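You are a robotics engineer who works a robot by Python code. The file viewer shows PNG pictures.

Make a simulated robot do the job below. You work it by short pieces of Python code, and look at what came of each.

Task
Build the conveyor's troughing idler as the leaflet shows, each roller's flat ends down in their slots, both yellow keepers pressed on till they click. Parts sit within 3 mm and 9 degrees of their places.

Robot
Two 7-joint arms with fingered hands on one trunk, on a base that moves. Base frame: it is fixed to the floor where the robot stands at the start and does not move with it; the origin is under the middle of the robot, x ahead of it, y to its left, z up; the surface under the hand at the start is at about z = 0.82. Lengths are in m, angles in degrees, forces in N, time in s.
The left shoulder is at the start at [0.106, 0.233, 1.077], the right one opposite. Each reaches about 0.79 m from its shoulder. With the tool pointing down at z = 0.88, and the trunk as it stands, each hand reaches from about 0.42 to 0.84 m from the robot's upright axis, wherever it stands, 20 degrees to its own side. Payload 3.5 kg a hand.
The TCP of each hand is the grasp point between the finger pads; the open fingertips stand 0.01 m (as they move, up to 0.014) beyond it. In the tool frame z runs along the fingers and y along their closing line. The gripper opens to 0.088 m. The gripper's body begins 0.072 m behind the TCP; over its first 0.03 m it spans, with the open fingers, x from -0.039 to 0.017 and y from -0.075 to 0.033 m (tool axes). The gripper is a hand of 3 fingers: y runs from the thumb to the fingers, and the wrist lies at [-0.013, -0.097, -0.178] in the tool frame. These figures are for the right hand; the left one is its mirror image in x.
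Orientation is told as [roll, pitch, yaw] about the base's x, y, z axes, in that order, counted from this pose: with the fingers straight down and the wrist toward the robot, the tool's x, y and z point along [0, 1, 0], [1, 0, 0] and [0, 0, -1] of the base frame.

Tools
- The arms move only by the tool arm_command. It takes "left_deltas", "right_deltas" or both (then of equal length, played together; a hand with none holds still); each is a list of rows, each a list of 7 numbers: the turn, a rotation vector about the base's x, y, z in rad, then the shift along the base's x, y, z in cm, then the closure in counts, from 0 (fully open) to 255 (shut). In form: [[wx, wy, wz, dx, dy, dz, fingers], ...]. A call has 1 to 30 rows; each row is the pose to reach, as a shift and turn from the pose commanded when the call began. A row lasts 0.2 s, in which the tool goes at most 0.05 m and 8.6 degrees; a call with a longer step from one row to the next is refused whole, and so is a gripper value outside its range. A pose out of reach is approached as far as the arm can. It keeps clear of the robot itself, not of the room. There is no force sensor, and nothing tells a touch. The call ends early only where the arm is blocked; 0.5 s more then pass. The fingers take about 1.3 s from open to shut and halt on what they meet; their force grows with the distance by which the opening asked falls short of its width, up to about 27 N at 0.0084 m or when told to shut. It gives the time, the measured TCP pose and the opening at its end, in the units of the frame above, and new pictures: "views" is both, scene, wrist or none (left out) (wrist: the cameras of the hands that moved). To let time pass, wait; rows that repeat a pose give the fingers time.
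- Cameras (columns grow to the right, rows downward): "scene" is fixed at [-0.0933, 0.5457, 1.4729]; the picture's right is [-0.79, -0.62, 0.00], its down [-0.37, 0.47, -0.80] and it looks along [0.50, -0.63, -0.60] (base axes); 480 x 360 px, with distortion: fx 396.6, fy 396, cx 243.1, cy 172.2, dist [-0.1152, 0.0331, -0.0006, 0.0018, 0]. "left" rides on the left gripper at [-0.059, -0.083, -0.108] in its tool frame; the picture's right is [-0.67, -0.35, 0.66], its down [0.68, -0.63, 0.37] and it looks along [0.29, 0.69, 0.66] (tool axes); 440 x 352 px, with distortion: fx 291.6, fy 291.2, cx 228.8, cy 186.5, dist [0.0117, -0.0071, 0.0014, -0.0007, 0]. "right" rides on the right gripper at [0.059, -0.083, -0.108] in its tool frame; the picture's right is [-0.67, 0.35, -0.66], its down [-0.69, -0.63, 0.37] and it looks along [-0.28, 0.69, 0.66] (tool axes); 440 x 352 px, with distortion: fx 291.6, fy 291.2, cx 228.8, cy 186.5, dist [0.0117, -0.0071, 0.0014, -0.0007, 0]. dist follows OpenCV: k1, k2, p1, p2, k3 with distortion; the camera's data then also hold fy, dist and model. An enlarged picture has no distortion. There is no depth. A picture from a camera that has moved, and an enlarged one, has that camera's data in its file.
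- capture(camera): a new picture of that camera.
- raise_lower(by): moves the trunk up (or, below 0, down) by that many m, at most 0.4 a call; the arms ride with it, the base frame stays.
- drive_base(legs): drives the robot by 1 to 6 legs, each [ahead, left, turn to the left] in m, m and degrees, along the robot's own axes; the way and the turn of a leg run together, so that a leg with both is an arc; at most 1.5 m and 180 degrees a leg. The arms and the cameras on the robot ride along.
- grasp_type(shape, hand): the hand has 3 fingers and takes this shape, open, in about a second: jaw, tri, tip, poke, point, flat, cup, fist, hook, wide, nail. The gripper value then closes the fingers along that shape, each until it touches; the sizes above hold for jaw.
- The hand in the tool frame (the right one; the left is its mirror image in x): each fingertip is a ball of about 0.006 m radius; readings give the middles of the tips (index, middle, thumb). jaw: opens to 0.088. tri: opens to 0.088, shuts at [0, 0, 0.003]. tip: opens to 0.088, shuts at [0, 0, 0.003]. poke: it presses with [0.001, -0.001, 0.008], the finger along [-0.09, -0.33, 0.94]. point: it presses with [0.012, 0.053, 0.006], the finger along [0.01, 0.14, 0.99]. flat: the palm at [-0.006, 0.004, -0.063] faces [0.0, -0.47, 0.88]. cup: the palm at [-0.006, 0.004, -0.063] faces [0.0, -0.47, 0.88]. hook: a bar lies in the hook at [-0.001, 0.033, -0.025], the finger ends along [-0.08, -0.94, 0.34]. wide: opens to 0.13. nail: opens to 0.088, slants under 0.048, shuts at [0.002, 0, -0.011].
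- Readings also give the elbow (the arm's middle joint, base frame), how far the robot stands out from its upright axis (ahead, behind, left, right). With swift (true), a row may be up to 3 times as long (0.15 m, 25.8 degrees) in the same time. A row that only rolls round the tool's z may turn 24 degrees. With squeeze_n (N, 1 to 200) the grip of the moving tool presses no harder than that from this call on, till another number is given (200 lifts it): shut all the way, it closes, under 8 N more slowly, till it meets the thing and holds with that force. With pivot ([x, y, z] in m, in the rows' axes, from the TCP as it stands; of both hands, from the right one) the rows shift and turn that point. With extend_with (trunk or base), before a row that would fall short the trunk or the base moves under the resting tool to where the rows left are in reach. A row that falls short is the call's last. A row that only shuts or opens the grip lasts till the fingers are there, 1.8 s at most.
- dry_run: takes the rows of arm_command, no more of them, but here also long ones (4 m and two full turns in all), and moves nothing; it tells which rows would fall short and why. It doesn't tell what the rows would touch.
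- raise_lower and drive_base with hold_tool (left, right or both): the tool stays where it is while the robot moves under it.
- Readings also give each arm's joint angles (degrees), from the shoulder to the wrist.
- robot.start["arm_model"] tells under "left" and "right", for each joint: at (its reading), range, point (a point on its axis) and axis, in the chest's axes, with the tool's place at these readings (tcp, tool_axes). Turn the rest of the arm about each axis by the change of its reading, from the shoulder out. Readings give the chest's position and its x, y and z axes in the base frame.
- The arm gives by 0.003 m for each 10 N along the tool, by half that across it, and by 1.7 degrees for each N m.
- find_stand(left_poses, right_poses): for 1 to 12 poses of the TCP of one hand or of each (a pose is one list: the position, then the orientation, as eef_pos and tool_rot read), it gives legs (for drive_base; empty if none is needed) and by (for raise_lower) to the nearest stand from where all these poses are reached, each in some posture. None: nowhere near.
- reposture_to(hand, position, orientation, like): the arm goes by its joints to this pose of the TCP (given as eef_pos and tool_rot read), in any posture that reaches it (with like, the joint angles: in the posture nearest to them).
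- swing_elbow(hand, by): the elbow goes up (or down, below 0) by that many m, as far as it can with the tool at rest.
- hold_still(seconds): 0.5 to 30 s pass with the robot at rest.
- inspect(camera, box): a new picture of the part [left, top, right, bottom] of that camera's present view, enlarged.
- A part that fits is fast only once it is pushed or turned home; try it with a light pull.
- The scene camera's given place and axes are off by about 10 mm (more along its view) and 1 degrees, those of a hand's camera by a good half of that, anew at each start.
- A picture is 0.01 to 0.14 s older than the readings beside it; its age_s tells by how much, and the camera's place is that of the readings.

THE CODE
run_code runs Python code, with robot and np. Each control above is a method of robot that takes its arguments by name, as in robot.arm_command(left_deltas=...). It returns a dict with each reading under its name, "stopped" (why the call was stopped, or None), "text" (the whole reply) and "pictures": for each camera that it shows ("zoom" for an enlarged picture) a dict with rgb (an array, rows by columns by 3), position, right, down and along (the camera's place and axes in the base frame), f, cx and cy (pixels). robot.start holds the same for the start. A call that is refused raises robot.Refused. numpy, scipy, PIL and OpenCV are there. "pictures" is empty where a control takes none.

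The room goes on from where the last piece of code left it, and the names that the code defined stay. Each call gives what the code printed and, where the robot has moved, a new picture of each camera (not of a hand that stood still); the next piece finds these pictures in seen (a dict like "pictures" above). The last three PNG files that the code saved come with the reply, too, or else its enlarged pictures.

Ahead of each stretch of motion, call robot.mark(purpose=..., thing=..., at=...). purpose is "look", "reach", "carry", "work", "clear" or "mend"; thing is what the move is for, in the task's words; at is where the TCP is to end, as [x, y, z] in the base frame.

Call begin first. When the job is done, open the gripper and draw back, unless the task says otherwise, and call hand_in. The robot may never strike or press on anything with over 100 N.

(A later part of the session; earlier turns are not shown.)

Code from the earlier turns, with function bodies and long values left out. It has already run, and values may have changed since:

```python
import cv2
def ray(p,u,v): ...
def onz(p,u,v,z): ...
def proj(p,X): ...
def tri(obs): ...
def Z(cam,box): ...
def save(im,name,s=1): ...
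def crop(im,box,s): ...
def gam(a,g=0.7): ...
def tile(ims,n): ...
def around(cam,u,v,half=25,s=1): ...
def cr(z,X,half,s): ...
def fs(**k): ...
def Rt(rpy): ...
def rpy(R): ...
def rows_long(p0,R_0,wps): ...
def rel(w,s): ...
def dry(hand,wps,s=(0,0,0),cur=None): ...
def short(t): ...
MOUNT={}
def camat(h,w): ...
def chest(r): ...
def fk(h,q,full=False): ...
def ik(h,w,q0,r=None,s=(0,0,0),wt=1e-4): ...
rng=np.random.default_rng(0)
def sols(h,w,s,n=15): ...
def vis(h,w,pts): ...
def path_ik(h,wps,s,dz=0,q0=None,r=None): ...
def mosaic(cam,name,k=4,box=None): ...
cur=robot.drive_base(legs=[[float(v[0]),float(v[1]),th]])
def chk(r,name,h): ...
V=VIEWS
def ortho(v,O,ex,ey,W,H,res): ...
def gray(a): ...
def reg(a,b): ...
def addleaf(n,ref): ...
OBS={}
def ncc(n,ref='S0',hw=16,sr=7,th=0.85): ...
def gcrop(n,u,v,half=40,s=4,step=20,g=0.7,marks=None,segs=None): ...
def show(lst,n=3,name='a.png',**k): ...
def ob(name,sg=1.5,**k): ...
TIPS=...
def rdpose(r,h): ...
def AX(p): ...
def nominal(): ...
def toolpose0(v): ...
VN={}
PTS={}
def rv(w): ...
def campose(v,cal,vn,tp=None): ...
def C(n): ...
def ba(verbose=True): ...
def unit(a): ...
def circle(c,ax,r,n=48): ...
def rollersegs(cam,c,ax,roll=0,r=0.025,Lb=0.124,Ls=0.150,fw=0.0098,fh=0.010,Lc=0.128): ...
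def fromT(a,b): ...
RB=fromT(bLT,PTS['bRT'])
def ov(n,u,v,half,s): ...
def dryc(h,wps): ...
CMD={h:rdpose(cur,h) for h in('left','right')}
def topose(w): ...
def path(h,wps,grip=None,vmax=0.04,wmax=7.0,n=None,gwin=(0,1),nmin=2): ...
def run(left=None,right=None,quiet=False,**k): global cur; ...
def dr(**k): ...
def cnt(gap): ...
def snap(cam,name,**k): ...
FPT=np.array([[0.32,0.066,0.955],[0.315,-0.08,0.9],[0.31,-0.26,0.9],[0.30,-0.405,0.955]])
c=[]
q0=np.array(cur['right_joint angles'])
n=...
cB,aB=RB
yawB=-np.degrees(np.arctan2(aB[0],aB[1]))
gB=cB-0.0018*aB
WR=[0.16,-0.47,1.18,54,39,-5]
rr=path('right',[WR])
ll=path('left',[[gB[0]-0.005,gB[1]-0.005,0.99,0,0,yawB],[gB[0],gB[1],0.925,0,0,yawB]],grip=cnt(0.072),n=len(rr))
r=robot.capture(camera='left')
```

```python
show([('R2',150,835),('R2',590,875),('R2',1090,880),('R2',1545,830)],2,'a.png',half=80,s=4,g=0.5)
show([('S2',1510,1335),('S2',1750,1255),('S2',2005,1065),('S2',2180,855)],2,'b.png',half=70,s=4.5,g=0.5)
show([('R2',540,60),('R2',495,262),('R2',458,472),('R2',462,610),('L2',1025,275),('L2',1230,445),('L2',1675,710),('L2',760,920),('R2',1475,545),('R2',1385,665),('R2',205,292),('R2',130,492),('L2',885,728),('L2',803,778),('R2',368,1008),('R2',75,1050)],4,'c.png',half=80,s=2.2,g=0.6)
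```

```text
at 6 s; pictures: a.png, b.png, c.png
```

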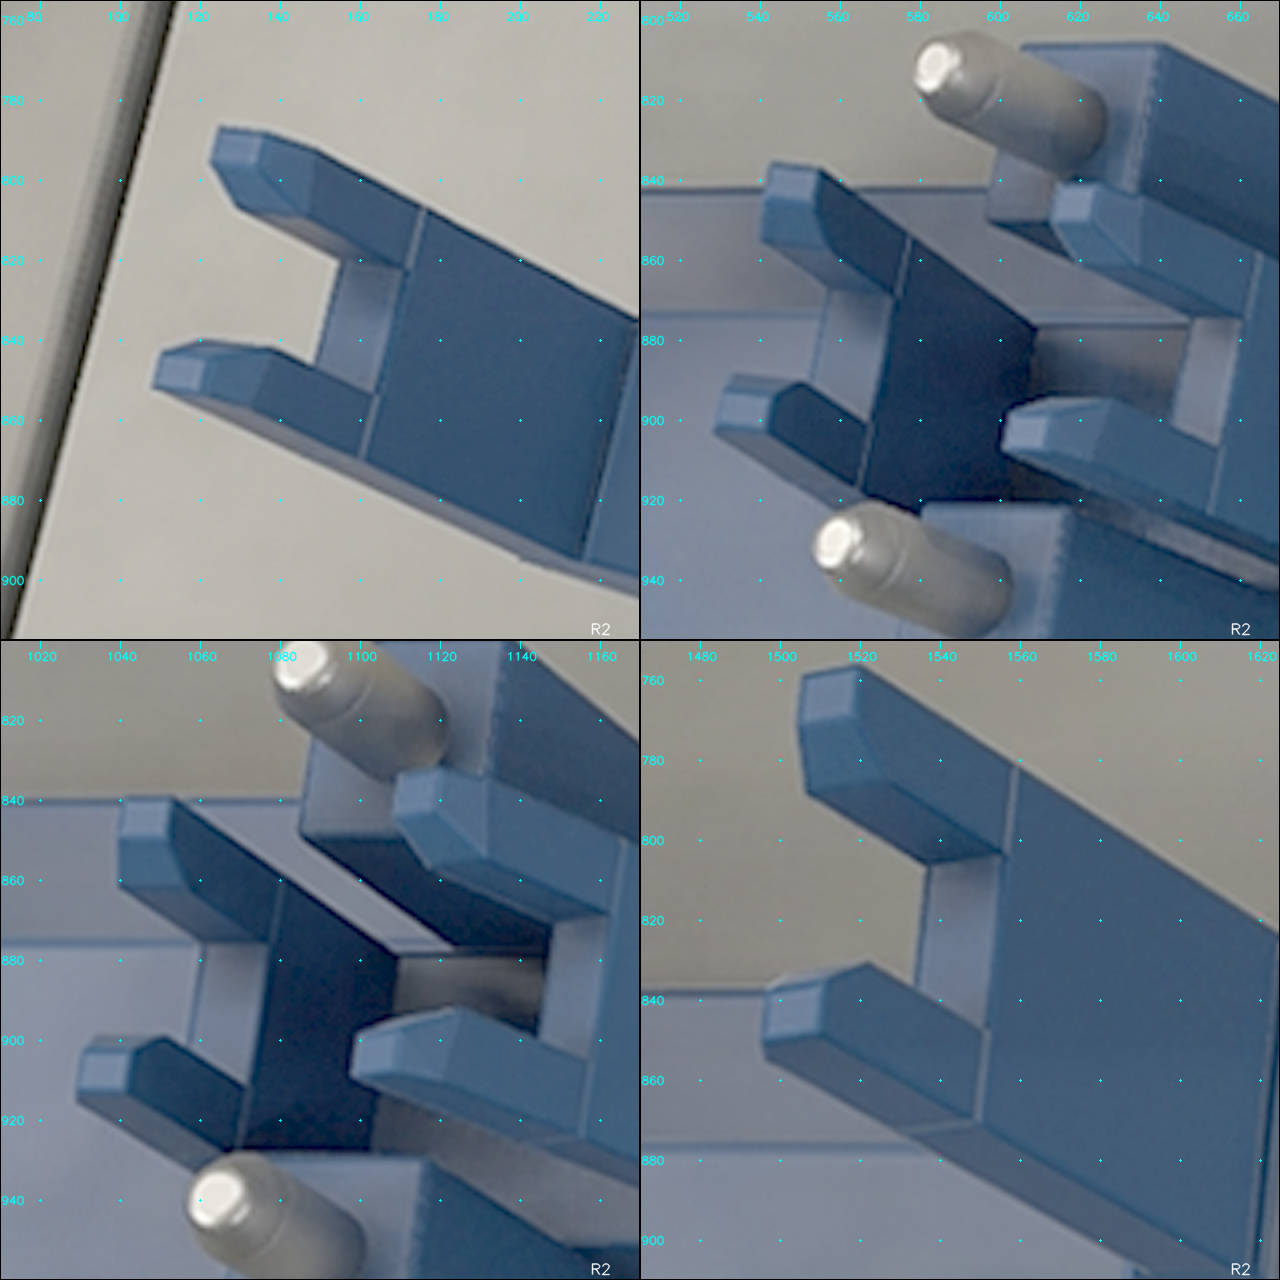

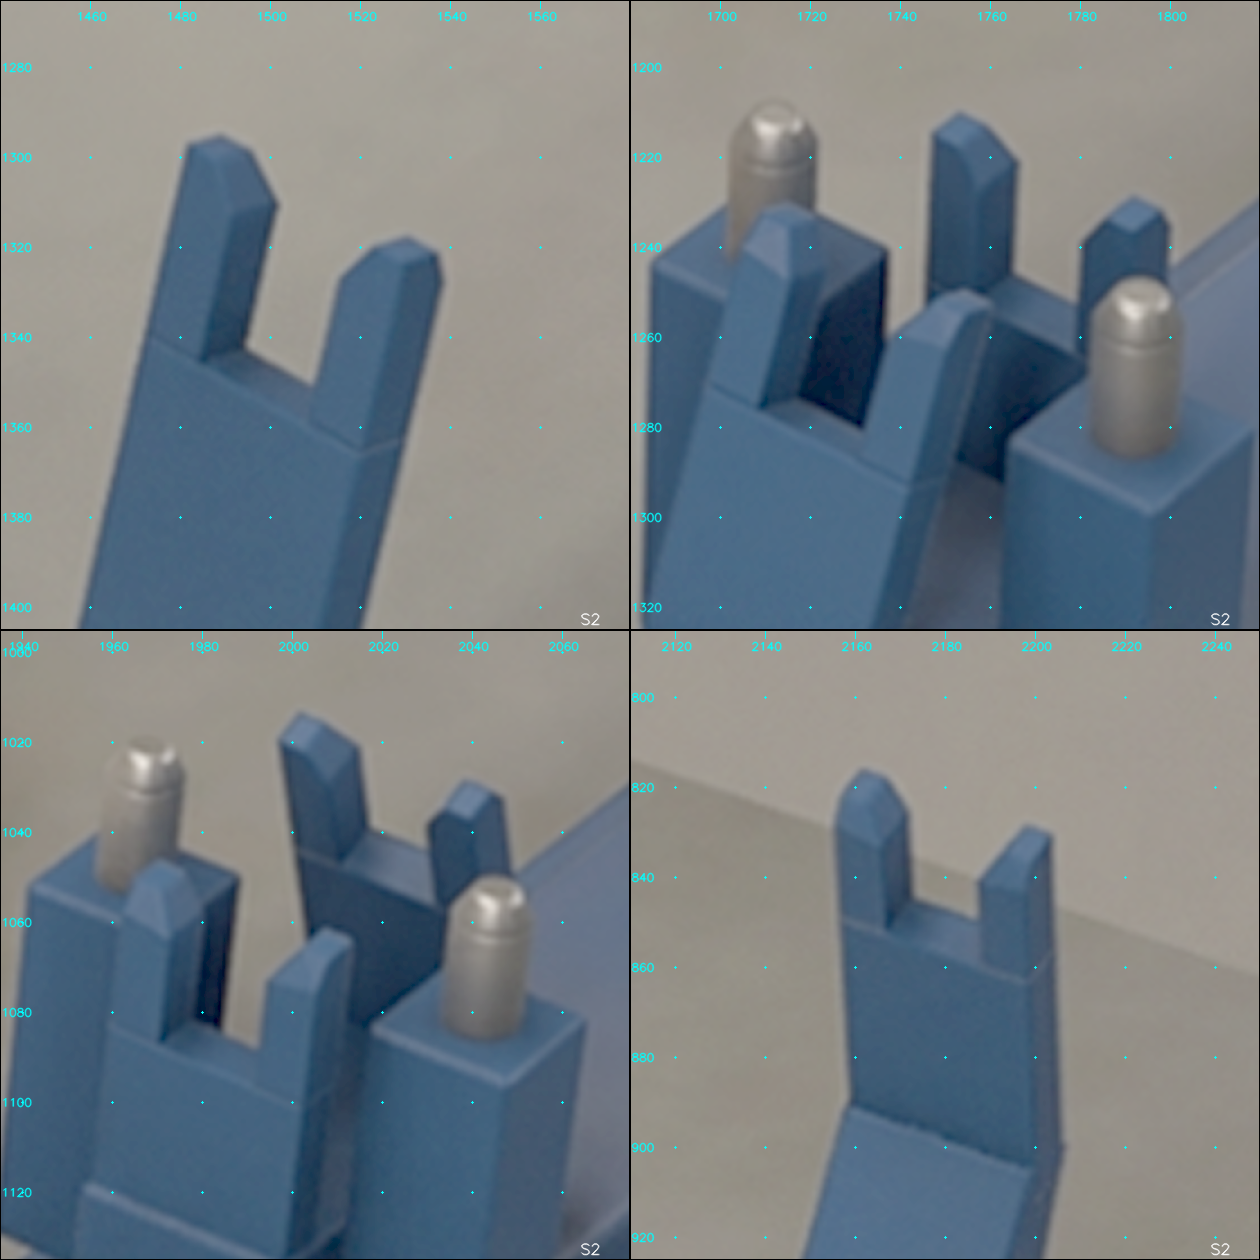

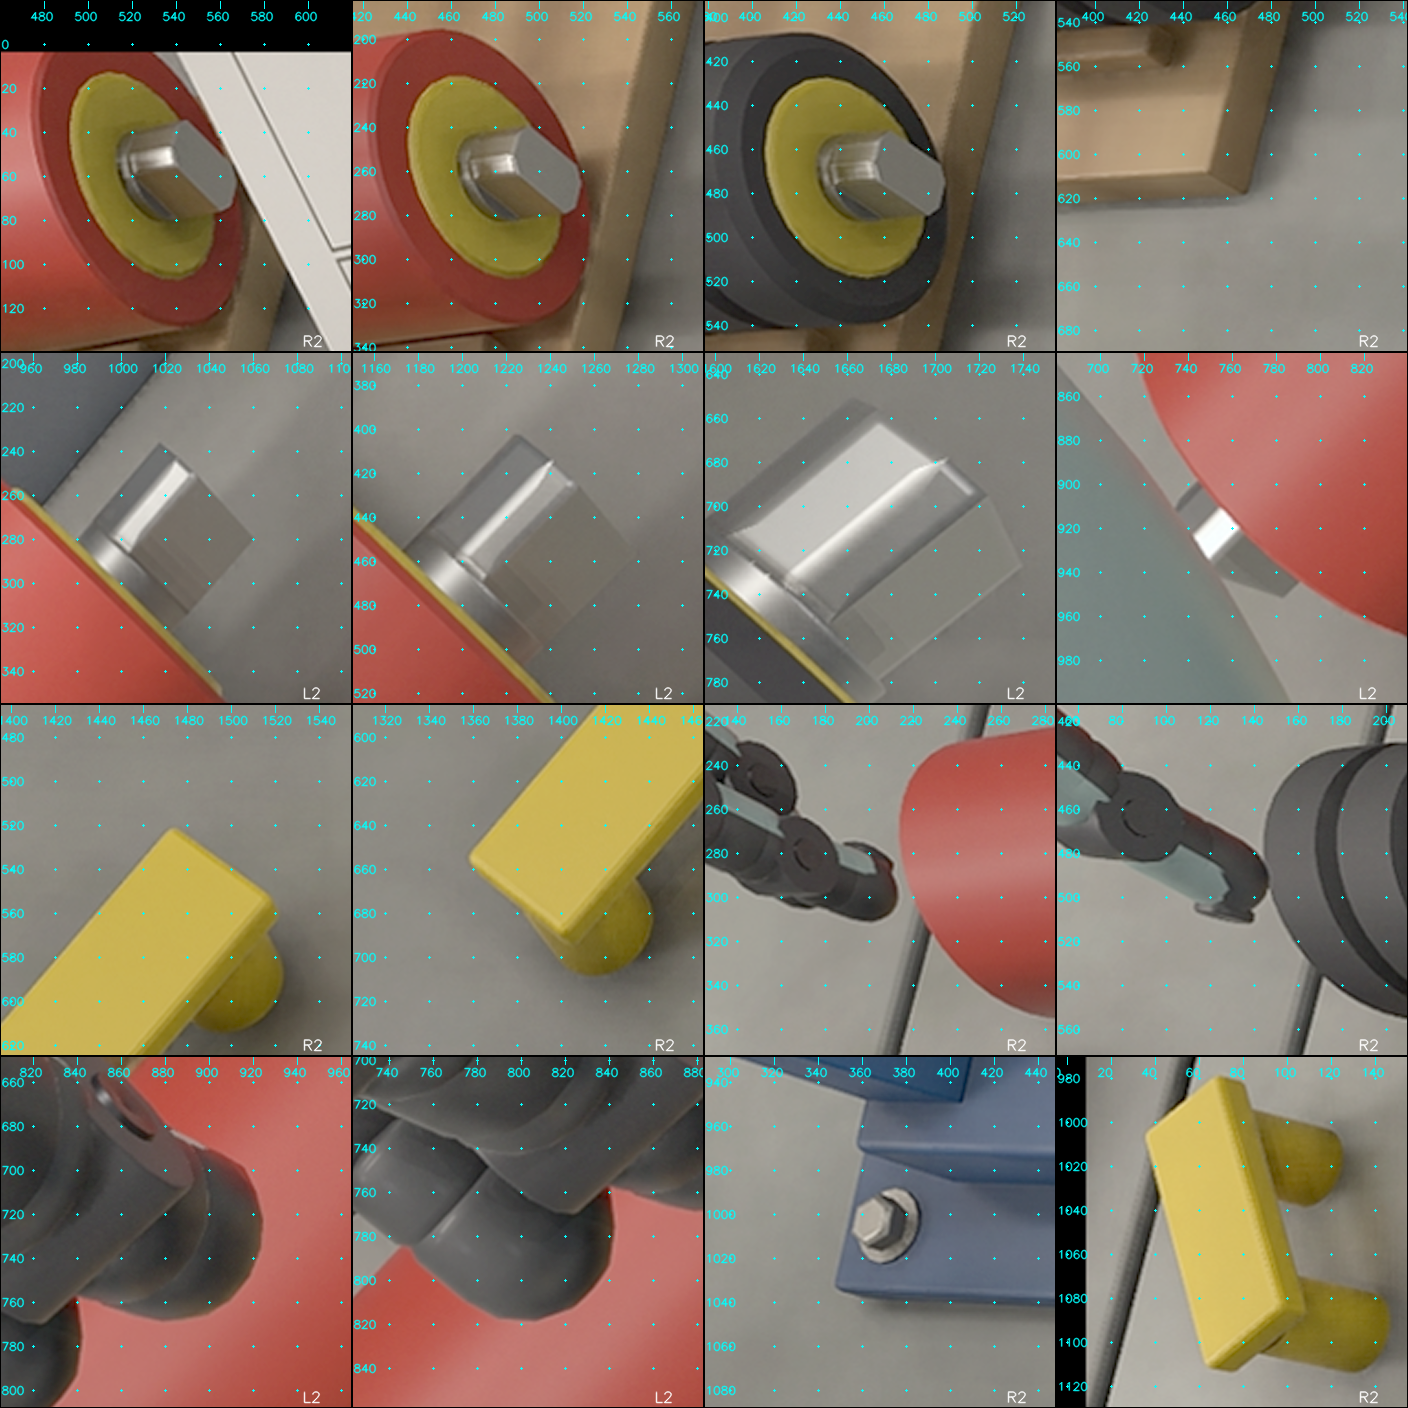

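```python
for k_,r_,s_ in [('OLf',(129.5,791.5),(1487.5,1297.5)),('OLn',(114.5,848),(1530,1320)),('WLf',(547.5,841),(1715,1232.5)),('WLn',(535,898),(1754,1252)),
 ('CLf',(618.5,845.5),(1753.5,1213.5)),('CLn',(606.5,903),(1792.5,1232)),('CRf',(1046.5,844.5),(1971,1049)),('CRn',(1036,908),(2007.5,1064)),
 ('WRf',(1114.5,838),(2003,1016.5)),('WRn',(1103.5,905),(2039,1031.5)),('ORf',(1512,763.5),(2162.5,819)),('ORn',(1503,844),(2199,831.5)),
 ('PLf',(583.5,811.5),(1712,1210)),('PLn',(559,931),(1793.5,1249)),('PRf',(1086,804),(1967.5,1020.5)),('PRn',(1064,939.5),(2045,1051.5)),
 ('OLbl',(155.5,820.5),(1484.5,1345.5)),('OLbr',(171,822.5),(1494,1342.5)),('WLbl',(557.5,867),(1708.5,1275.5)),('WLbr',(573,869),(1718,1273.5)),
 ('CLbl',(648.5,874.5),(1756.5,1253)),('CLbr',(660.5,873.5),(1765,1246)),('CRbl',(1061,875),(1970.5,1087)),('CRbr',(1076.5,875),(1977.5,1082)),
 ('WRbl',(1148,870),(2010.5,1047)),('WRbr',(1162,868.5),(2017,1039)),('ORbl',(1537,806),(2167,851.5)),('ORbr',(1555.5,803.5),(2173,845))]:
    ob(k_,R2=r_,S2=s_)
ob('r1RT',R2=(540.5,57),L2=(1034.5,250.5));ob('r1RB',R2=(562,77),L2=(1060,279.5))
ob('r2RT',R2=(490,259.5),L2=(1252,424.5));ob('r2RB',R2=(511.5,279),L2=(1279,456))
ob('bRT',R2=(458.5,471),L2=(1723.5,695));ob('bRB',R2=(480.5,490.5),L2=(1739.5,727));ob('r2LT',L2=(752,935));ob('r2LB',L2=(783,951),L0=(1411,889.5))
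ob('rackNR',R2=(451.5,609));ob('kRA',R2=(1473.5,521.5));ob('kRB',R2=(1519,553.5));ob('kRC',R2=(1359,654.5));ob('kRD',R2=(1402,688))
ob('baseLN',R2=(348.5,1032),S1=(1014,1127.5))
TIPS+=[('R2','left',0,199,297,4),('R2','left',2,133,493,4),('L2','left',0,885,728,5),('L2','left',1,803,778,5)]
addleaf('R2','S0');ncc('R2')
ba()
show([('S1',845,1295)],1,half=80,s=5)
```

```text
R2 102
R2 matches 34
scene [10.  -3.   7.5] [-0.16  0.8  -0.07] sd [2.  2.4 1.3] [0.14 0.12 0.08]
left [ 8.1 10.6  9.9] [-0.25  0.74  0.45] sd [0.7 0.7 0.6] [0.15 0.15 0.12]
right [ 1.4 -1.6  1.9] [0.11 0.47 0.02] sd [0.6 0.8 0.6] [0.1  0.12 0.09]
S0 120 rms 0.32 worst r1RB 1.4  
R0 72 rms 0.19 worst leaf62 0.9 [0.1 0.4 0.1] [-0.01 -0.01  0.02]
R1 82 rms 0.22 worst kRD 1.2 [-0.1 -0.2  0.2] [ 0.01  0.   -0.03]
L1 19 rms 0.56 worst r1RB 1.6 [-0.2 -0.2 -0. ] [-0.01  0.02 -0.01]
R2 74 rms 0.52 worst bRT 2.7 [ 0.   0.1 -0.1] [ 0. -0.  0.]
L0 5 rms 0.77 worst r2LT 1.3 [ 0.2 -0.1  0.1] [-0.   -0.03 -0.  ]
L2 8 rms 0.58 worst bRT 1.0 [ 0.1  0.3 -0.2] [0.01 0.01 0.01]
S1 5 rms 0.7 worst kRD 1.3  
S2 28 rms 0.56 worst WRn 1.2  
tips [[2.5, 3.0], [-0.5, -7.3], [1.6, 2.1], [-1.9, 2.7], [-2.1, 2.5], [-2.3, 3.8], [2.8, -1.6], [-0.3, -1.0], [1.1, -0.4], [-1.8, -0.1], [1.5, 0.9], [-1.8, 1.4], [0.9, -0.2], [-5.8, -6.6], [1.1, 4.7], [-3.4, -0.7]]
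r1LT [0.6978 0.2113 0.8602] [1.4 0.8 1.5]
r1LB [0.6972 0.2114 0.8505] [1.5 0.8 1.5]
r1RT [0.6903 0.0624 0.8613] [1.  0.7 0.8]
r1RB [0.6906 0.0625 0.8501] [1.1 0.7 0.9]
r2LT [0.6035 0.2156 0.86  ] [1.  0.7 1. ]
r2RT [0.5958 0.0668 0.8616] [1.  0.6 0.9]
r2RB [0.5954 0.0667 0.8507] [1.  0.6 0.9]
bRT [0.5008 0.0611 0.8613] [0.8 0.5 0.9]
bRB [0.5005 0.061  0.8503] [0.8 0.5 0.9]
rackNR [0.4617 0.0883 0.8305] [0.8 0.7 1. ]
foot [ 0.6929 -0.073   0.8238] [2.4 1.3 2.6]
kRA [ 0.4457 -0.3544  0.844 ] [1.  0.7 1.2]
kRB [ 0.4333 -0.37    0.8438] [1.  0.7 1.2]
kRC [ 0.4036 -0.3199  0.8438] [0.9 0.7 1.1]
kRD [ 0.3909 -0.3352  0.8437] [0.9 0.7 1.2]
OLf [0.3305 0.0573 0.9567] [0.7 0.8 0.8]
OLn [0.3111 0.0578 0.9569] [0.7 0.8 0.8]
WLf [ 0.3261 -0.0716  0.9098] [0.7 0.7 0.8]
WLn [ 0.3069 -0.0708  0.9098] [0.7 0.8 0.8]
CLf [ 0.3253 -0.0964  0.905 ] [0.7 0.7 0.8]
CLn [ 0.3061 -0.0958  0.9052] [0.7 0.8 0.8]
CRf [ 0.3201 -0.2538  0.9048] [0.7 0.7 0.8]
CRn [ 0.301  -0.253   0.9049] [0.7 0.7 0.8]
WRf [ 0.3193 -0.2786  0.9097] [0.8 0.7 0.8]
WRn [ 0.2999 -0.2776  0.9096] [0.8 0.7 0.9]
ORf [ 0.3153 -0.4073  0.9562] [0.8 0.7 0.9]
ORn [ 0.2959 -0.4066  0.9561] [0.8 0.7 0.9]
PLf [ 0.3361 -0.0835  0.909 ] [0.7 0.7 0.8]
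PLn [ 0.2961 -0.0824  0.9092] [0.7 0.8 0.8]
PRf [ 0.3305 -0.2674  0.9086] [0.8 0.7 0.8]
PRn [ 0.2902 -0.266   0.909 ] [0.7 0.7 0.9]
OLbl [0.3264 0.0644 0.9421] [0.7 0.8 0.8]
OLbr [0.3262 0.0596 0.9403] [0.7 0.8 0.8]
WLbl [ 0.3225 -0.0628  0.8958] [0.7 0.8 0.8]
WLbr [ 0.3219 -0.068   0.8941] [0.7 0.8 0.8]
CLbl [ 0.3215 -0.0942  0.8883] [0.7 0.8 0.8]
CLbr [ 0.3214 -0.0996  0.8888] [0.7 0.8 0.8]
CRbl [ 0.3165 -0.2498  0.8885] [0.8 0.7 0.9]
CRbr [ 0.3163 -0.2551  0.8886] [0.8 0.7 0.9]
WRbl [ 0.3154 -0.2816  0.8938] [0.8 0.7 0.9]
WRbr [ 0.3152 -0.2869  0.8953] [0.8 0.7 0.9]
ORbl [ 0.3113 -0.4093  0.9397] [0.8 0.7 1. ]
ORbr [ 0.3111 -0.4142  0.9412] [0.8 0.7 1. ]
r2LB [0.6021 0.2158 0.8508] [1.2 0.8 1.3]
baseLN [0.283  0.1006 0.8284] [0.9 1.  1.1]
at 6 s; pictures: a.png
```

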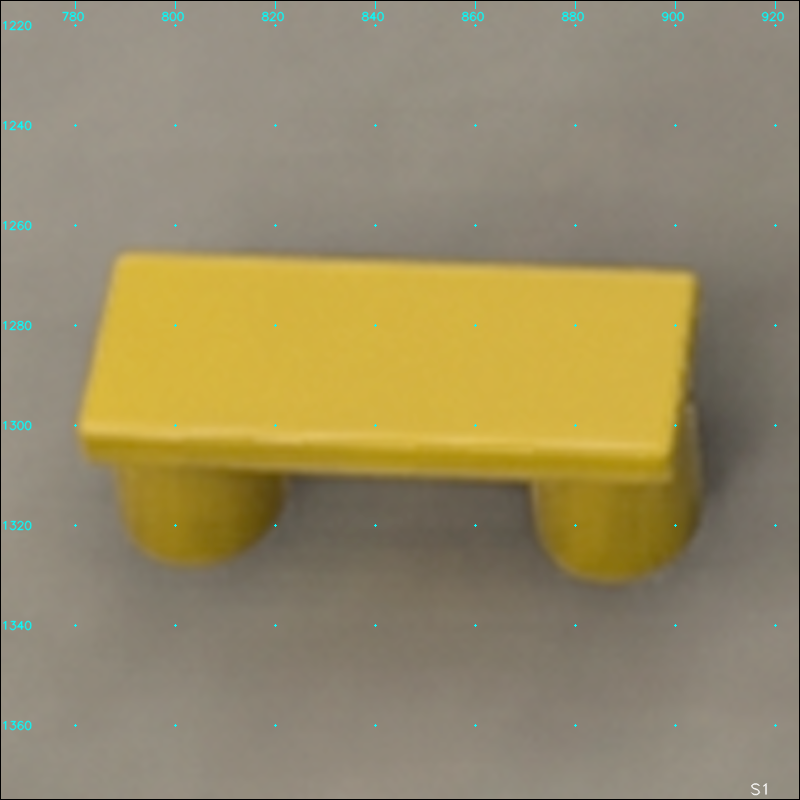

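```python
ob('kLA',R2=(36.5,1006),S1=(781,1302));ob('kLB',R2=(70,979),S1=(789,1265.5));ob('kLC',R2=(101,1082),S1=(904,1269.5));ob('kLD',R2=(65,1109),S1=(899,1305))
for k_ in ('kLA','kLB','kLC','kLD'):
    PTS[k_],e=tri([(C(n),u,v) for n,(u,v,s) in OBS[k_].items()]);print(k_,PTS[k_],e)
def toolpose(n):
    t,R=toolpose0(V[n]);vn=VN.get(n,np.zeros(6));return t+vn[:3],rv(vn[3:])@R
print('tool L2',toolpose('L2')[0],rpy(toolpose('L2')[1]),'cmd',CMD['left'][0],rpy(CMD['left'][1]))
bLT=onz(C('L0'),1590,1176,0.861);print(bLT,np.linalg.norm(bLT-PTS['bRT']))
def fromT(a,b):
    ax=unit(a-b);sd=np.cross(ax,[0,0,1]);return (a+b)/2+0.005*sd-[0,0,0.0055],ax
RB=fromT(bLT,PTS['bRT']);print(RB)
BK=dict(Lb=0.136,Ls=0.170,Lc=0.147,fw=0.010,fh=0.011);RD=dict(Lb=0.120,Ls=0.150,Lc=0.127,fw=0.010,fh=0.011)
save(gcrop('L2',1400,1000,half=400,s=1.4,step=100,segs=rollersegs(C('L2'),*RB,**BK)),'a.png')
save(gcrop('R2',320,480,half=190,s=3,step=50,segs=rollersegs(C('R2'),*RB,**BK)),'b.png')
```

```text
kLA [0.2898 0.2601 0.8449] [0.0001, 0.0001]
kLB [0.3015 0.2436 0.8449] [0.0002, 0.0002]
kLC [0.2577 0.2114 0.8442] [0.0001, 0.0001]
kLD [0.2459 0.2277 0.845 ] [0.0003, 0.0003]
tool L2 [0.509  0.1433 0.9278] [-0.0223  0.1043 -2.3054] cmd [0.5103 0.144  0.925 ] [ 0.      0.     -2.4394]
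[0.5086 0.2303 0.861 ] 0.1694054294088883
(array([0.5097, 0.1455, 0.8556]), array([ 0.0461,  0.9989, -0.0017]))
at 6 s; pictures: a.png, b.png
```

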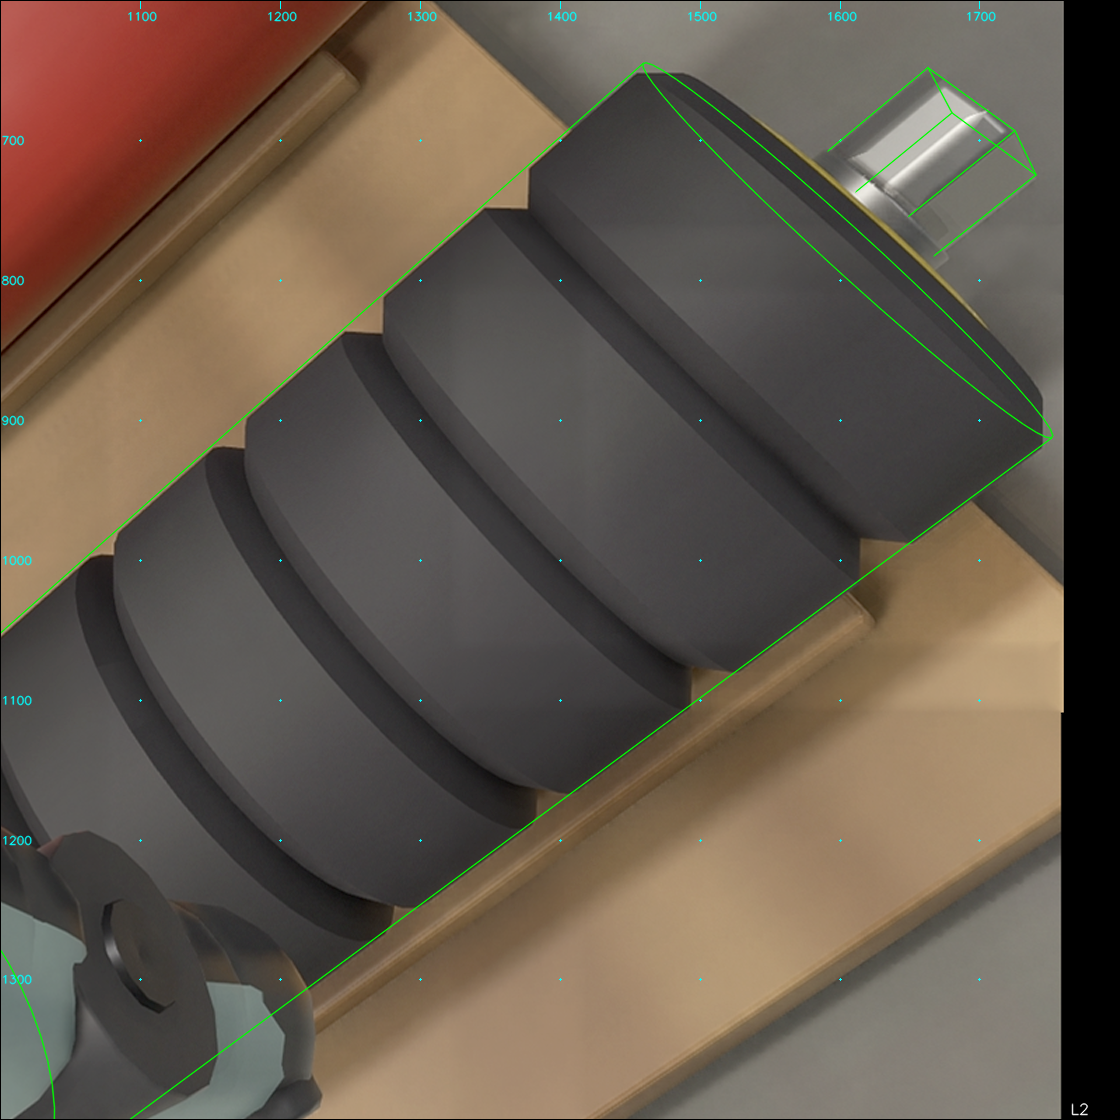

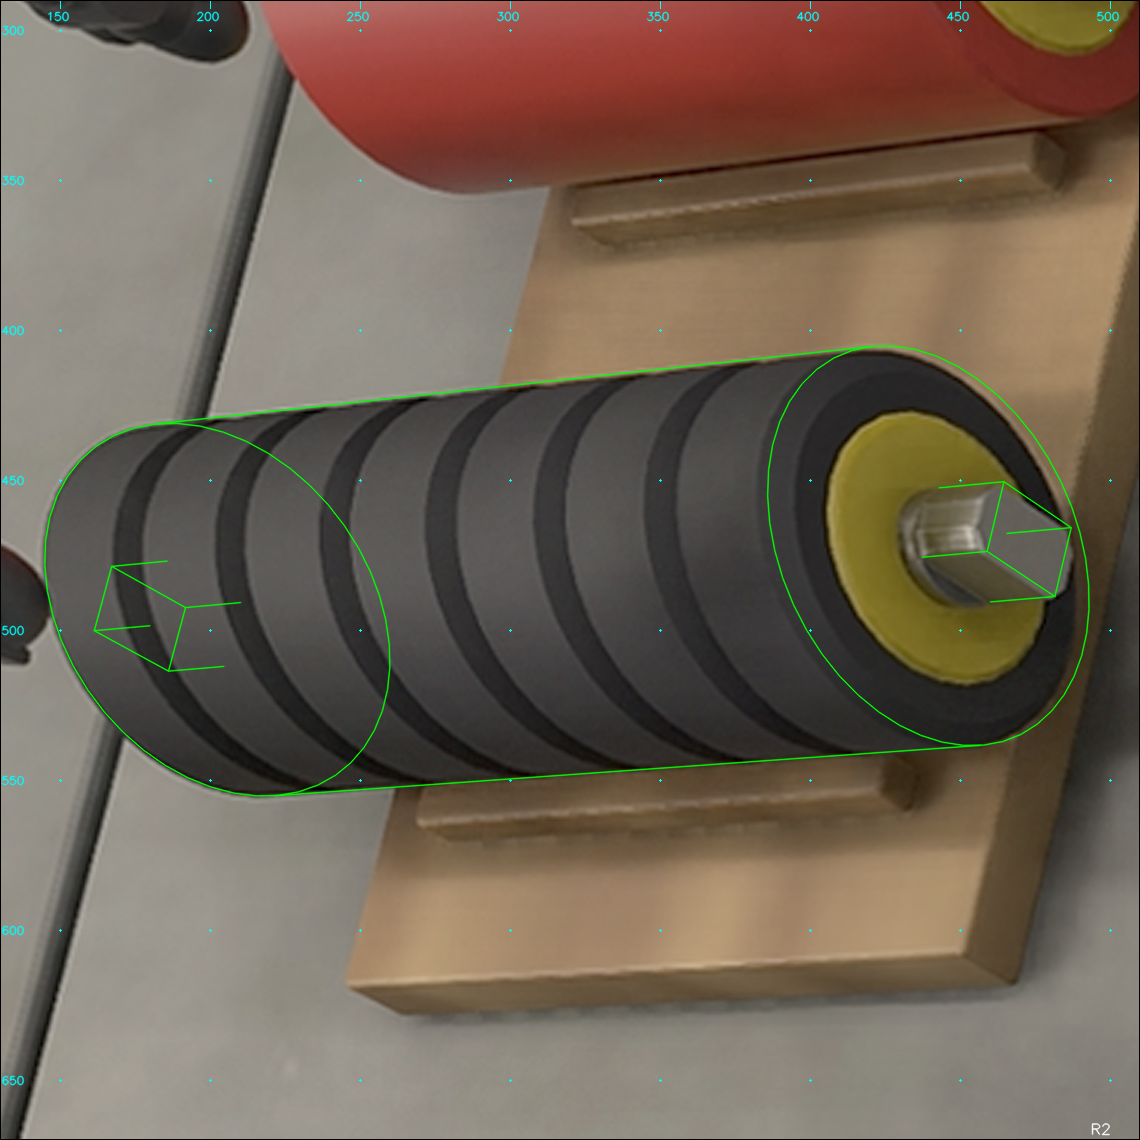

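```python
def sync(h,n=None):
    CMD[h]=toolpose(n) if n else rdpose(cur,h)
sync('left','L2')
cB,aB=RB;yawB=-np.degrees(np.arctan2(aB[0],aB[1]));gB=cB-0.0018*aB
rows=path('left',[[gB[0],gB[1],0.8555,0,0,yawB]],vmax=0.025)
rows+= [rows[-1]]
run(rows)
```

```text
left pos [0.5079 0.1453 0.8547] rot [0.1, 0.1, -2.7] gap 0.0739 meas-cmd mm [-1.7  1.6 -0.8] deg [ 0.1   0.1  -0.06] q [60.0, 83.7, -48.2, 113.9, 77.3, -74.6, 79.5]
time 7.2 stopped None
at 7 s; pictures: scene, left
```

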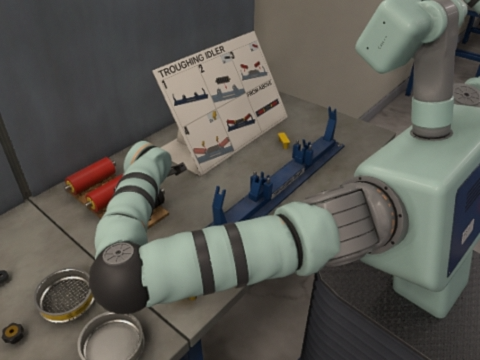

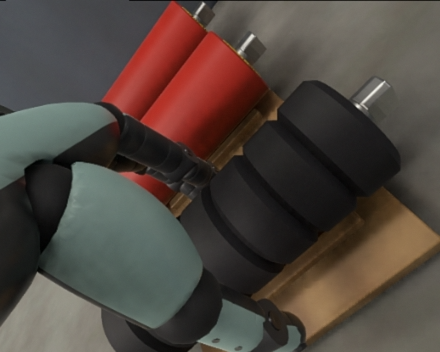

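```python
snap('left','L3',box=[180,0,440,290]);chk(cur,'L3','left')
def showpts(n,keys,ncol=3,name='a.png',**k):
    c=C(n);ims=[]
    for q in keys:
        uv=proj(c,PTS[q])[0];ims.append(gcrop(n,*uv,marks=[uv],**k));cv2.putText(ims[-1],q,(40,ims[-1].shape[0]-6),0,0.5,(255,255,255),1,cv2.LINE_AA);print(q,uv.round(1))
    save(tile(ims,ncol),name)
showpts('L3',['bRT','bRB','r2RT','r2RB','r1RT','r1RB'],half=50,s=4)
```

```text
left [-0.059  -0.0844 -0.1089] [-0.0855  0.0166  0.0244]
bRT [1571.1  343.3]
bRB [1606.5  413.9]
r2RT [1022.3  140.6]
r2RB [1066.6  191.6]
r1RT [822.3  12.6]
r1RB [859.4  54.8]
at 7 s; pictures: a.png
```

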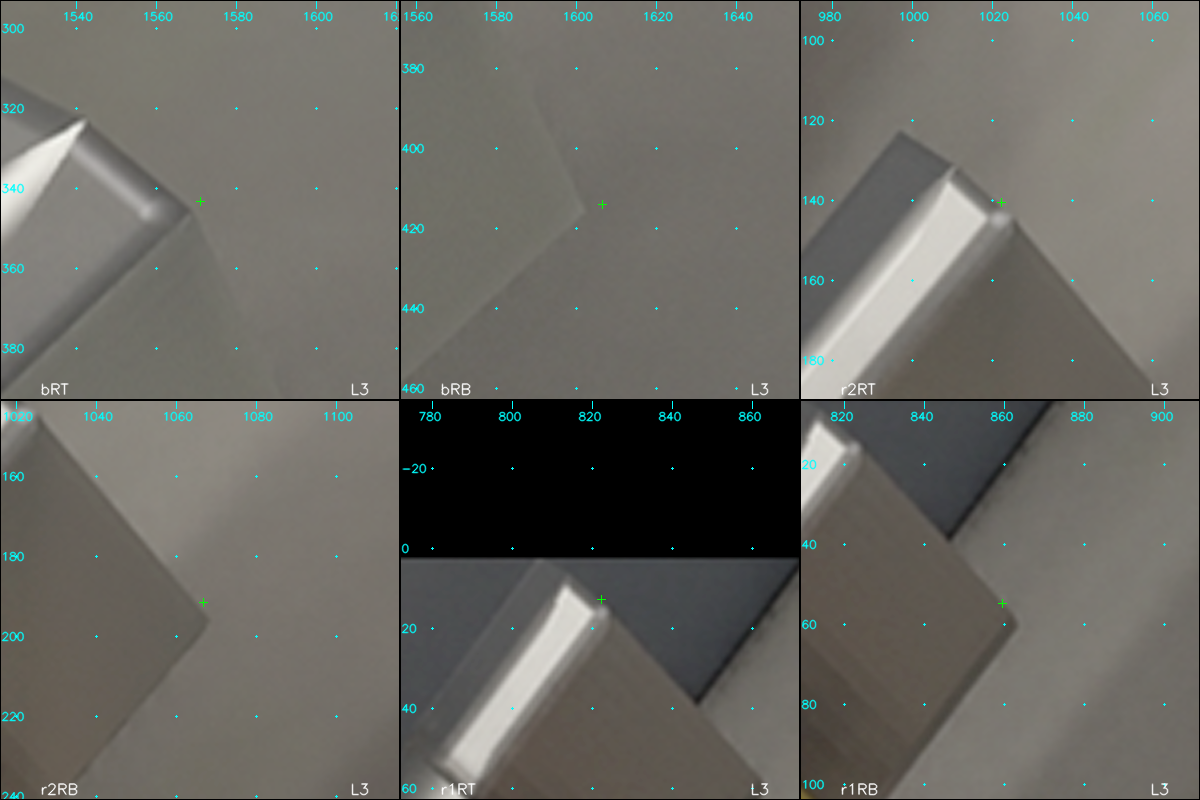

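```python
ob('bRT',L3=(1568.5,345.5));ob('bRB',L3=(1602,415.5));ob('r2RT',L3=(1025,144.5));ob('r2RB',L3=(1068,196.5));ob('r1RT',L3=(824,15.5));ob('r1RB',L3=(863.5,60))
ba(False);sync('left','L3');print(CMD['left'][0])
rows=path('left',[[gB[0],gB[1],0.8550,0,0,yawB]],grip=cnt(0.058),n=2)
rows+=[rows[-1][:6]+[255]]
run(rows);print(cur['left_fingertips'])
```

```text
scene [ 9.9 -2.8  7.2] [-0.16  0.81 -0.06] sd [1.9 2.4 1.2] [0.14 0.11 0.07]
left [ 8.1 10.1  9.9] [-0.22  0.68  0.42] sd [0.6 0.7 0.6] [0.13 0.13 0.11]
right [ 1.4 -1.7  1.9] [0.11 0.49 0.03] sd [0.6 0.8 0.6] [0.1  0.12 0.09]
[0.5079 0.1451 0.8553]
left pos [0.5095 0.1422 0.8542] rot [0.1, 0.1, -2.7] gap 0.0489 meas-cmd mm [-0.1 -1.5 -0.8] deg [ 0.1   0.1  -0.06] q [60.4, 83.0, -48.3, 113.4, 77.2, -74.9, 79.5]
time 9.1 stopped None
[[-0.0045, 0.028, 0.0041], [0.0093, 0.0302, 0.0032], [0.0, -0.032, 0.0033]]
at 9 s; pictures: scene, left
```

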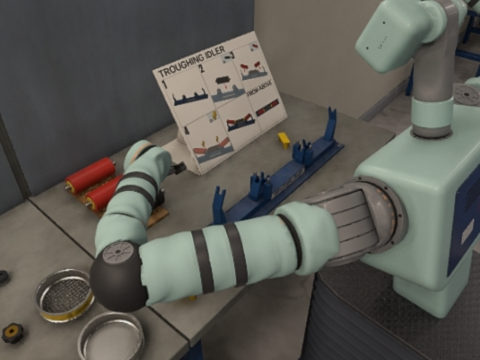

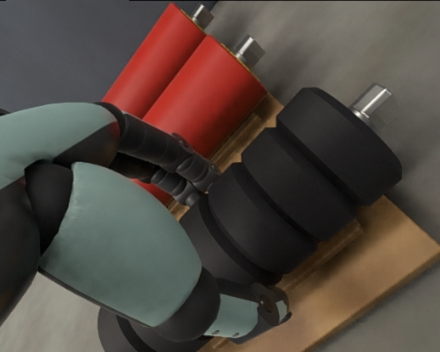

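```python
def frame():
    g=lambda *k:np.mean([PTS[a] for a in k],0)
    ey=unit(g('OLf','OLn')-g('ORf','ORn'));ey[2]=0;ey=unit(ey);ex=np.cross(ey,[0,0,1])
    c=g('OLf','OLn','ORf','ORn','WLf','WLn','WRf','WRn','CLf','CLn','CRf','CRn','PLf','PLn','PRf','PRn');c[2]=0
    return c,np.c_[ex,ey,[0,0,1]]
FC,FA=frame();yawF=np.degrees(np.arctan2(FA[1,0],FA[0,0]));print(FC,yawF)
def infr(X): return ((np.array(X)-FC)@FA*1e3).round(1)
for k_ in PTS:
    if k_[0] in 'OWCP': print(k_,infr(PTS[k_]),end='; ')
sync('left')
hov=FC+[0,0,0.93]-0.003*FA[:,1]
rows=path('left',[[gB[0],gB[1],0.89,0,0,yawB],[0.48,0.10,0.975,0,0,yawB],[0.35,-0.12,0.99,0,0,yawF],[hov[0],hov[1],0.955,0,0,yawF],[*hov,0,0,yawF]],vmax=0.038)
rows+=[rows[-1]]
t=dr(left=rows);print(len(rows),t)
if 'every row' in t:
    robot.mark(purpose='carry',thing='black centre roller',at=[float(hov[0]),float(hov[1]),0.896])
    run(rows);print(cur['left_fingertips'])
```

```text
[ 0.3132 -0.1747  0.    ] -1.882170410405596
OLf [  9.7 232.6 956.6]; OLn [ -9.7 232.4 956.8]; WLf [  9.6 103.5 909.6]; WLn [ -9.6 103.7 909.7]; CLf [  9.6  78.7 904.9]; CLn [ -9.7  78.7 905. ]; CRf [  9.6 -78.8 904.7]; CRn [ -9.5 -78.7 904.8]; WRf [   9.6 -103.7  909.6]; WRn [  -9.9 -103.3  909.5]; ORf [   9.8 -232.5  956.1]; ORn [  -9.7 -232.4  956. ]; PLf [ 19.9  92.  908.9]; PLn [-20.1  91.7 909. ]; PRf [ 20.3 -92.1 908.5]; PRn [-20.  -92.  908.9]; OLbl [  5.4 239.5 941.9]; OLbr [  5.4 234.7 940.1]; WLbl [  5.7 112.2 895.6]; WLbr [  5.3 107.  894. ]; CLbl [  5.7  80.8 888.1]; CLbr [  5.8  75.4 888.6]; CRbl [  5.8 -75.  888.4]; CRbr [  5.8 -80.3 888.5]; WRbl [   5.7 -106.8  893.6]; WRbr [   5.7 -112.1  895.2]; ORbl [   5.8 -234.6  939.6]; ORbr [   5.8 -239.5  941.1]; 19 every row is in reach
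left fingertips at the last pose, as now bent (base frame): [[0.342, -0.183, 0.926], [0.345, -0.17, 0.927], [0.282, -0.177, 0.927]]
left pos [ 0.3143 -0.1777  0.929 ] rot [-0.1, -0.2, -1.6] gap 0.0365 meas-cmd mm [ 1.2  0.  -1. ] deg [-0.11 -0.2   0.28] q [114.9, 34.3, -79.0, 124.9, 111.1, -123.1, 163.3]
time 13.8 stopped None
[[-0.0052, 0.0277, 0.003], [0.0089, 0.028, 0.0024], [-0.0002, -0.0292, 0.0024]]
at 14 s; pictures: scene, left
```

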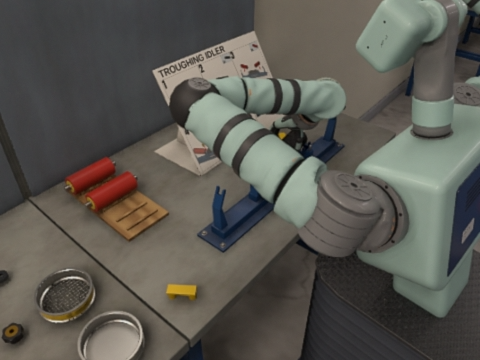

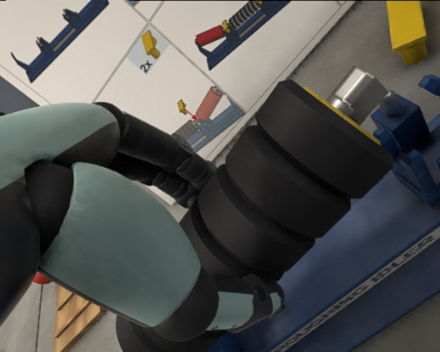

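```python
snap('left','L4',box=[100,0,440,352]);snap('right','R4',k=6,box=[60,60,260,200]);snap('scene','S4',k=6,box=[255,100,335,160])
save(V['L4'],'a.png',0.6);save(gam(crop(V['R4'],(360,360,1560,1200),1)),'b.png');save(gam(crop(V['S4'],(1680,760,2240,1160),2)),'c.png')
```

```text
at 14 s; pictures: a.png, b.png, c.png
```

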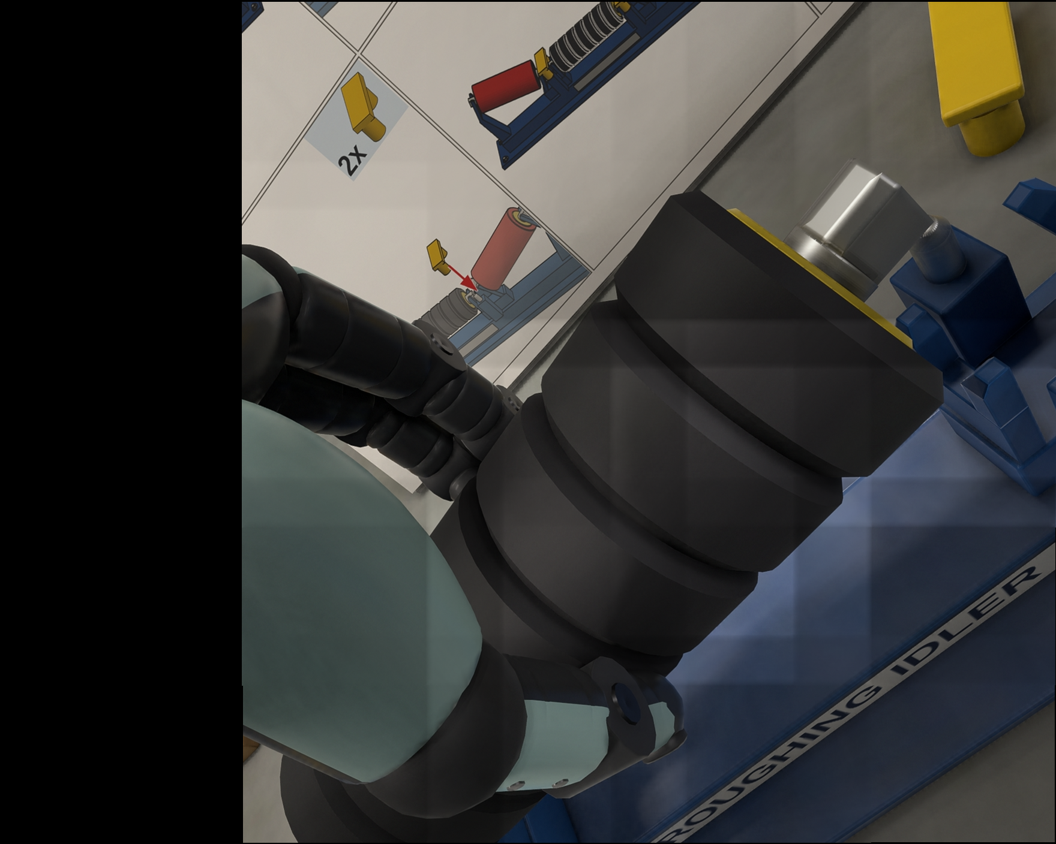

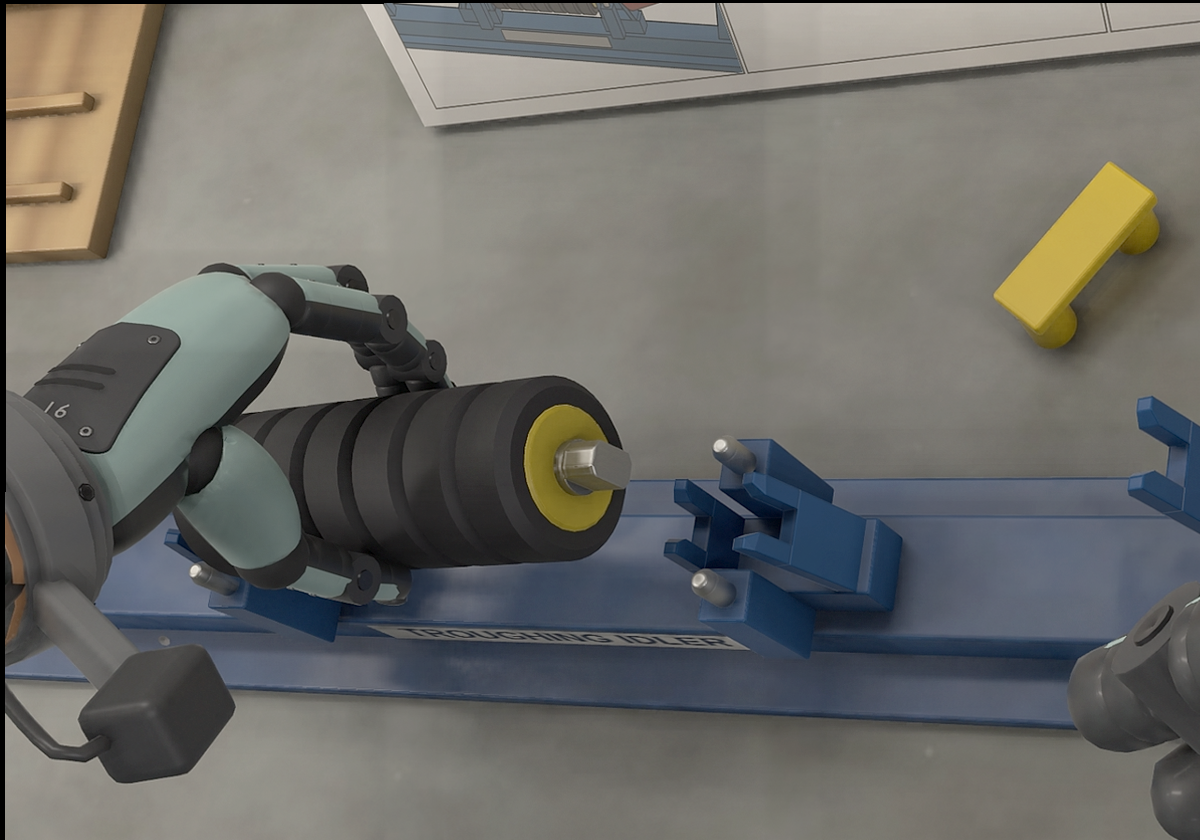

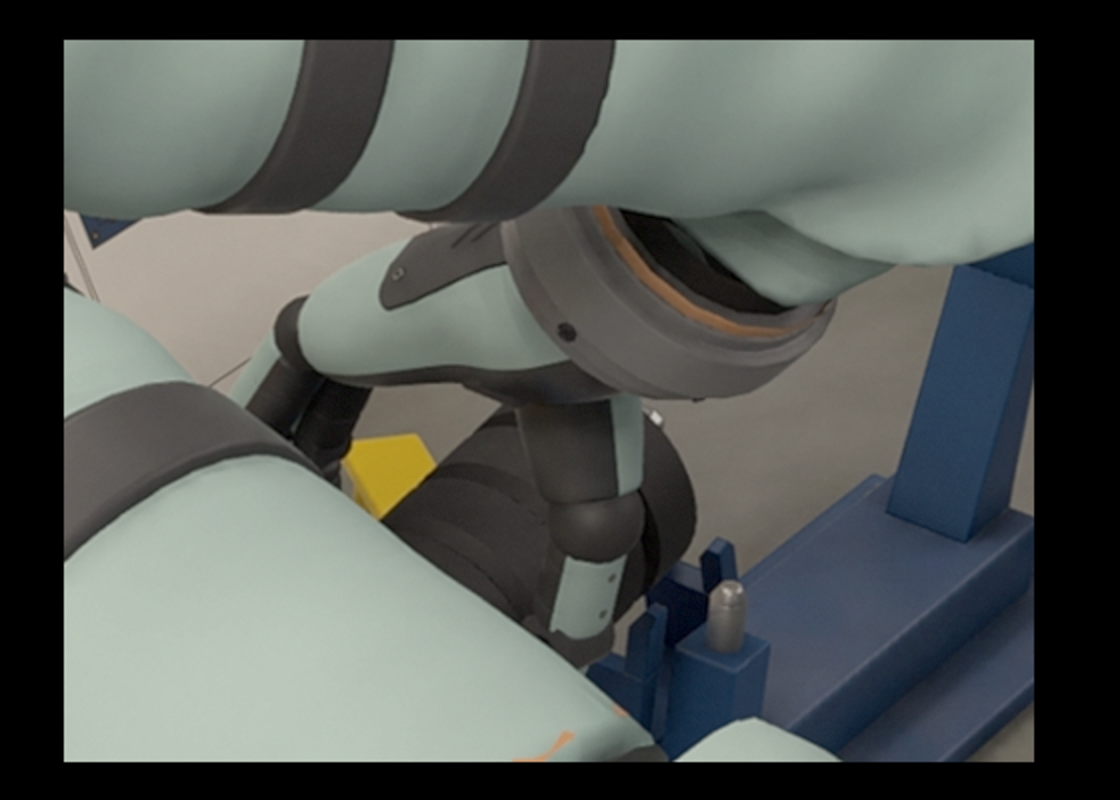

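```python
save(tile([gcrop('R4',945,830,half=110,s=3.2,g=0.6),gcrop('L4',1440,380,half=160,s=2.2,step=40),gcrop('R4',590,905,half=110,s=3.2,g=0.5),gcrop('S4',2005,975,half=44,s=8,g=0.6)],2),'a.png')
showpts('L4',['PRf','CRf','CRn','WRf','kRC','kRD'],half=60,s=3.5,name='b.png',g=0.55)
print(np.array(V['R4']['position'])-V['R2']['position'],cur['right_eef_pos'])
```

```text
PRf [1529.9  376.2]
CRf [1512.1  526. ]
CRn [1643.7  620.1]
WRf [1691.9  326.7]
kRC [1566.3  198.3]
kRD [1694.2  145.8]
[ 0.0002 -0.0026 -0.0015] [0.1591, -0.4705, 1.1809]
at 14 s; pictures: a.png, b.png
```

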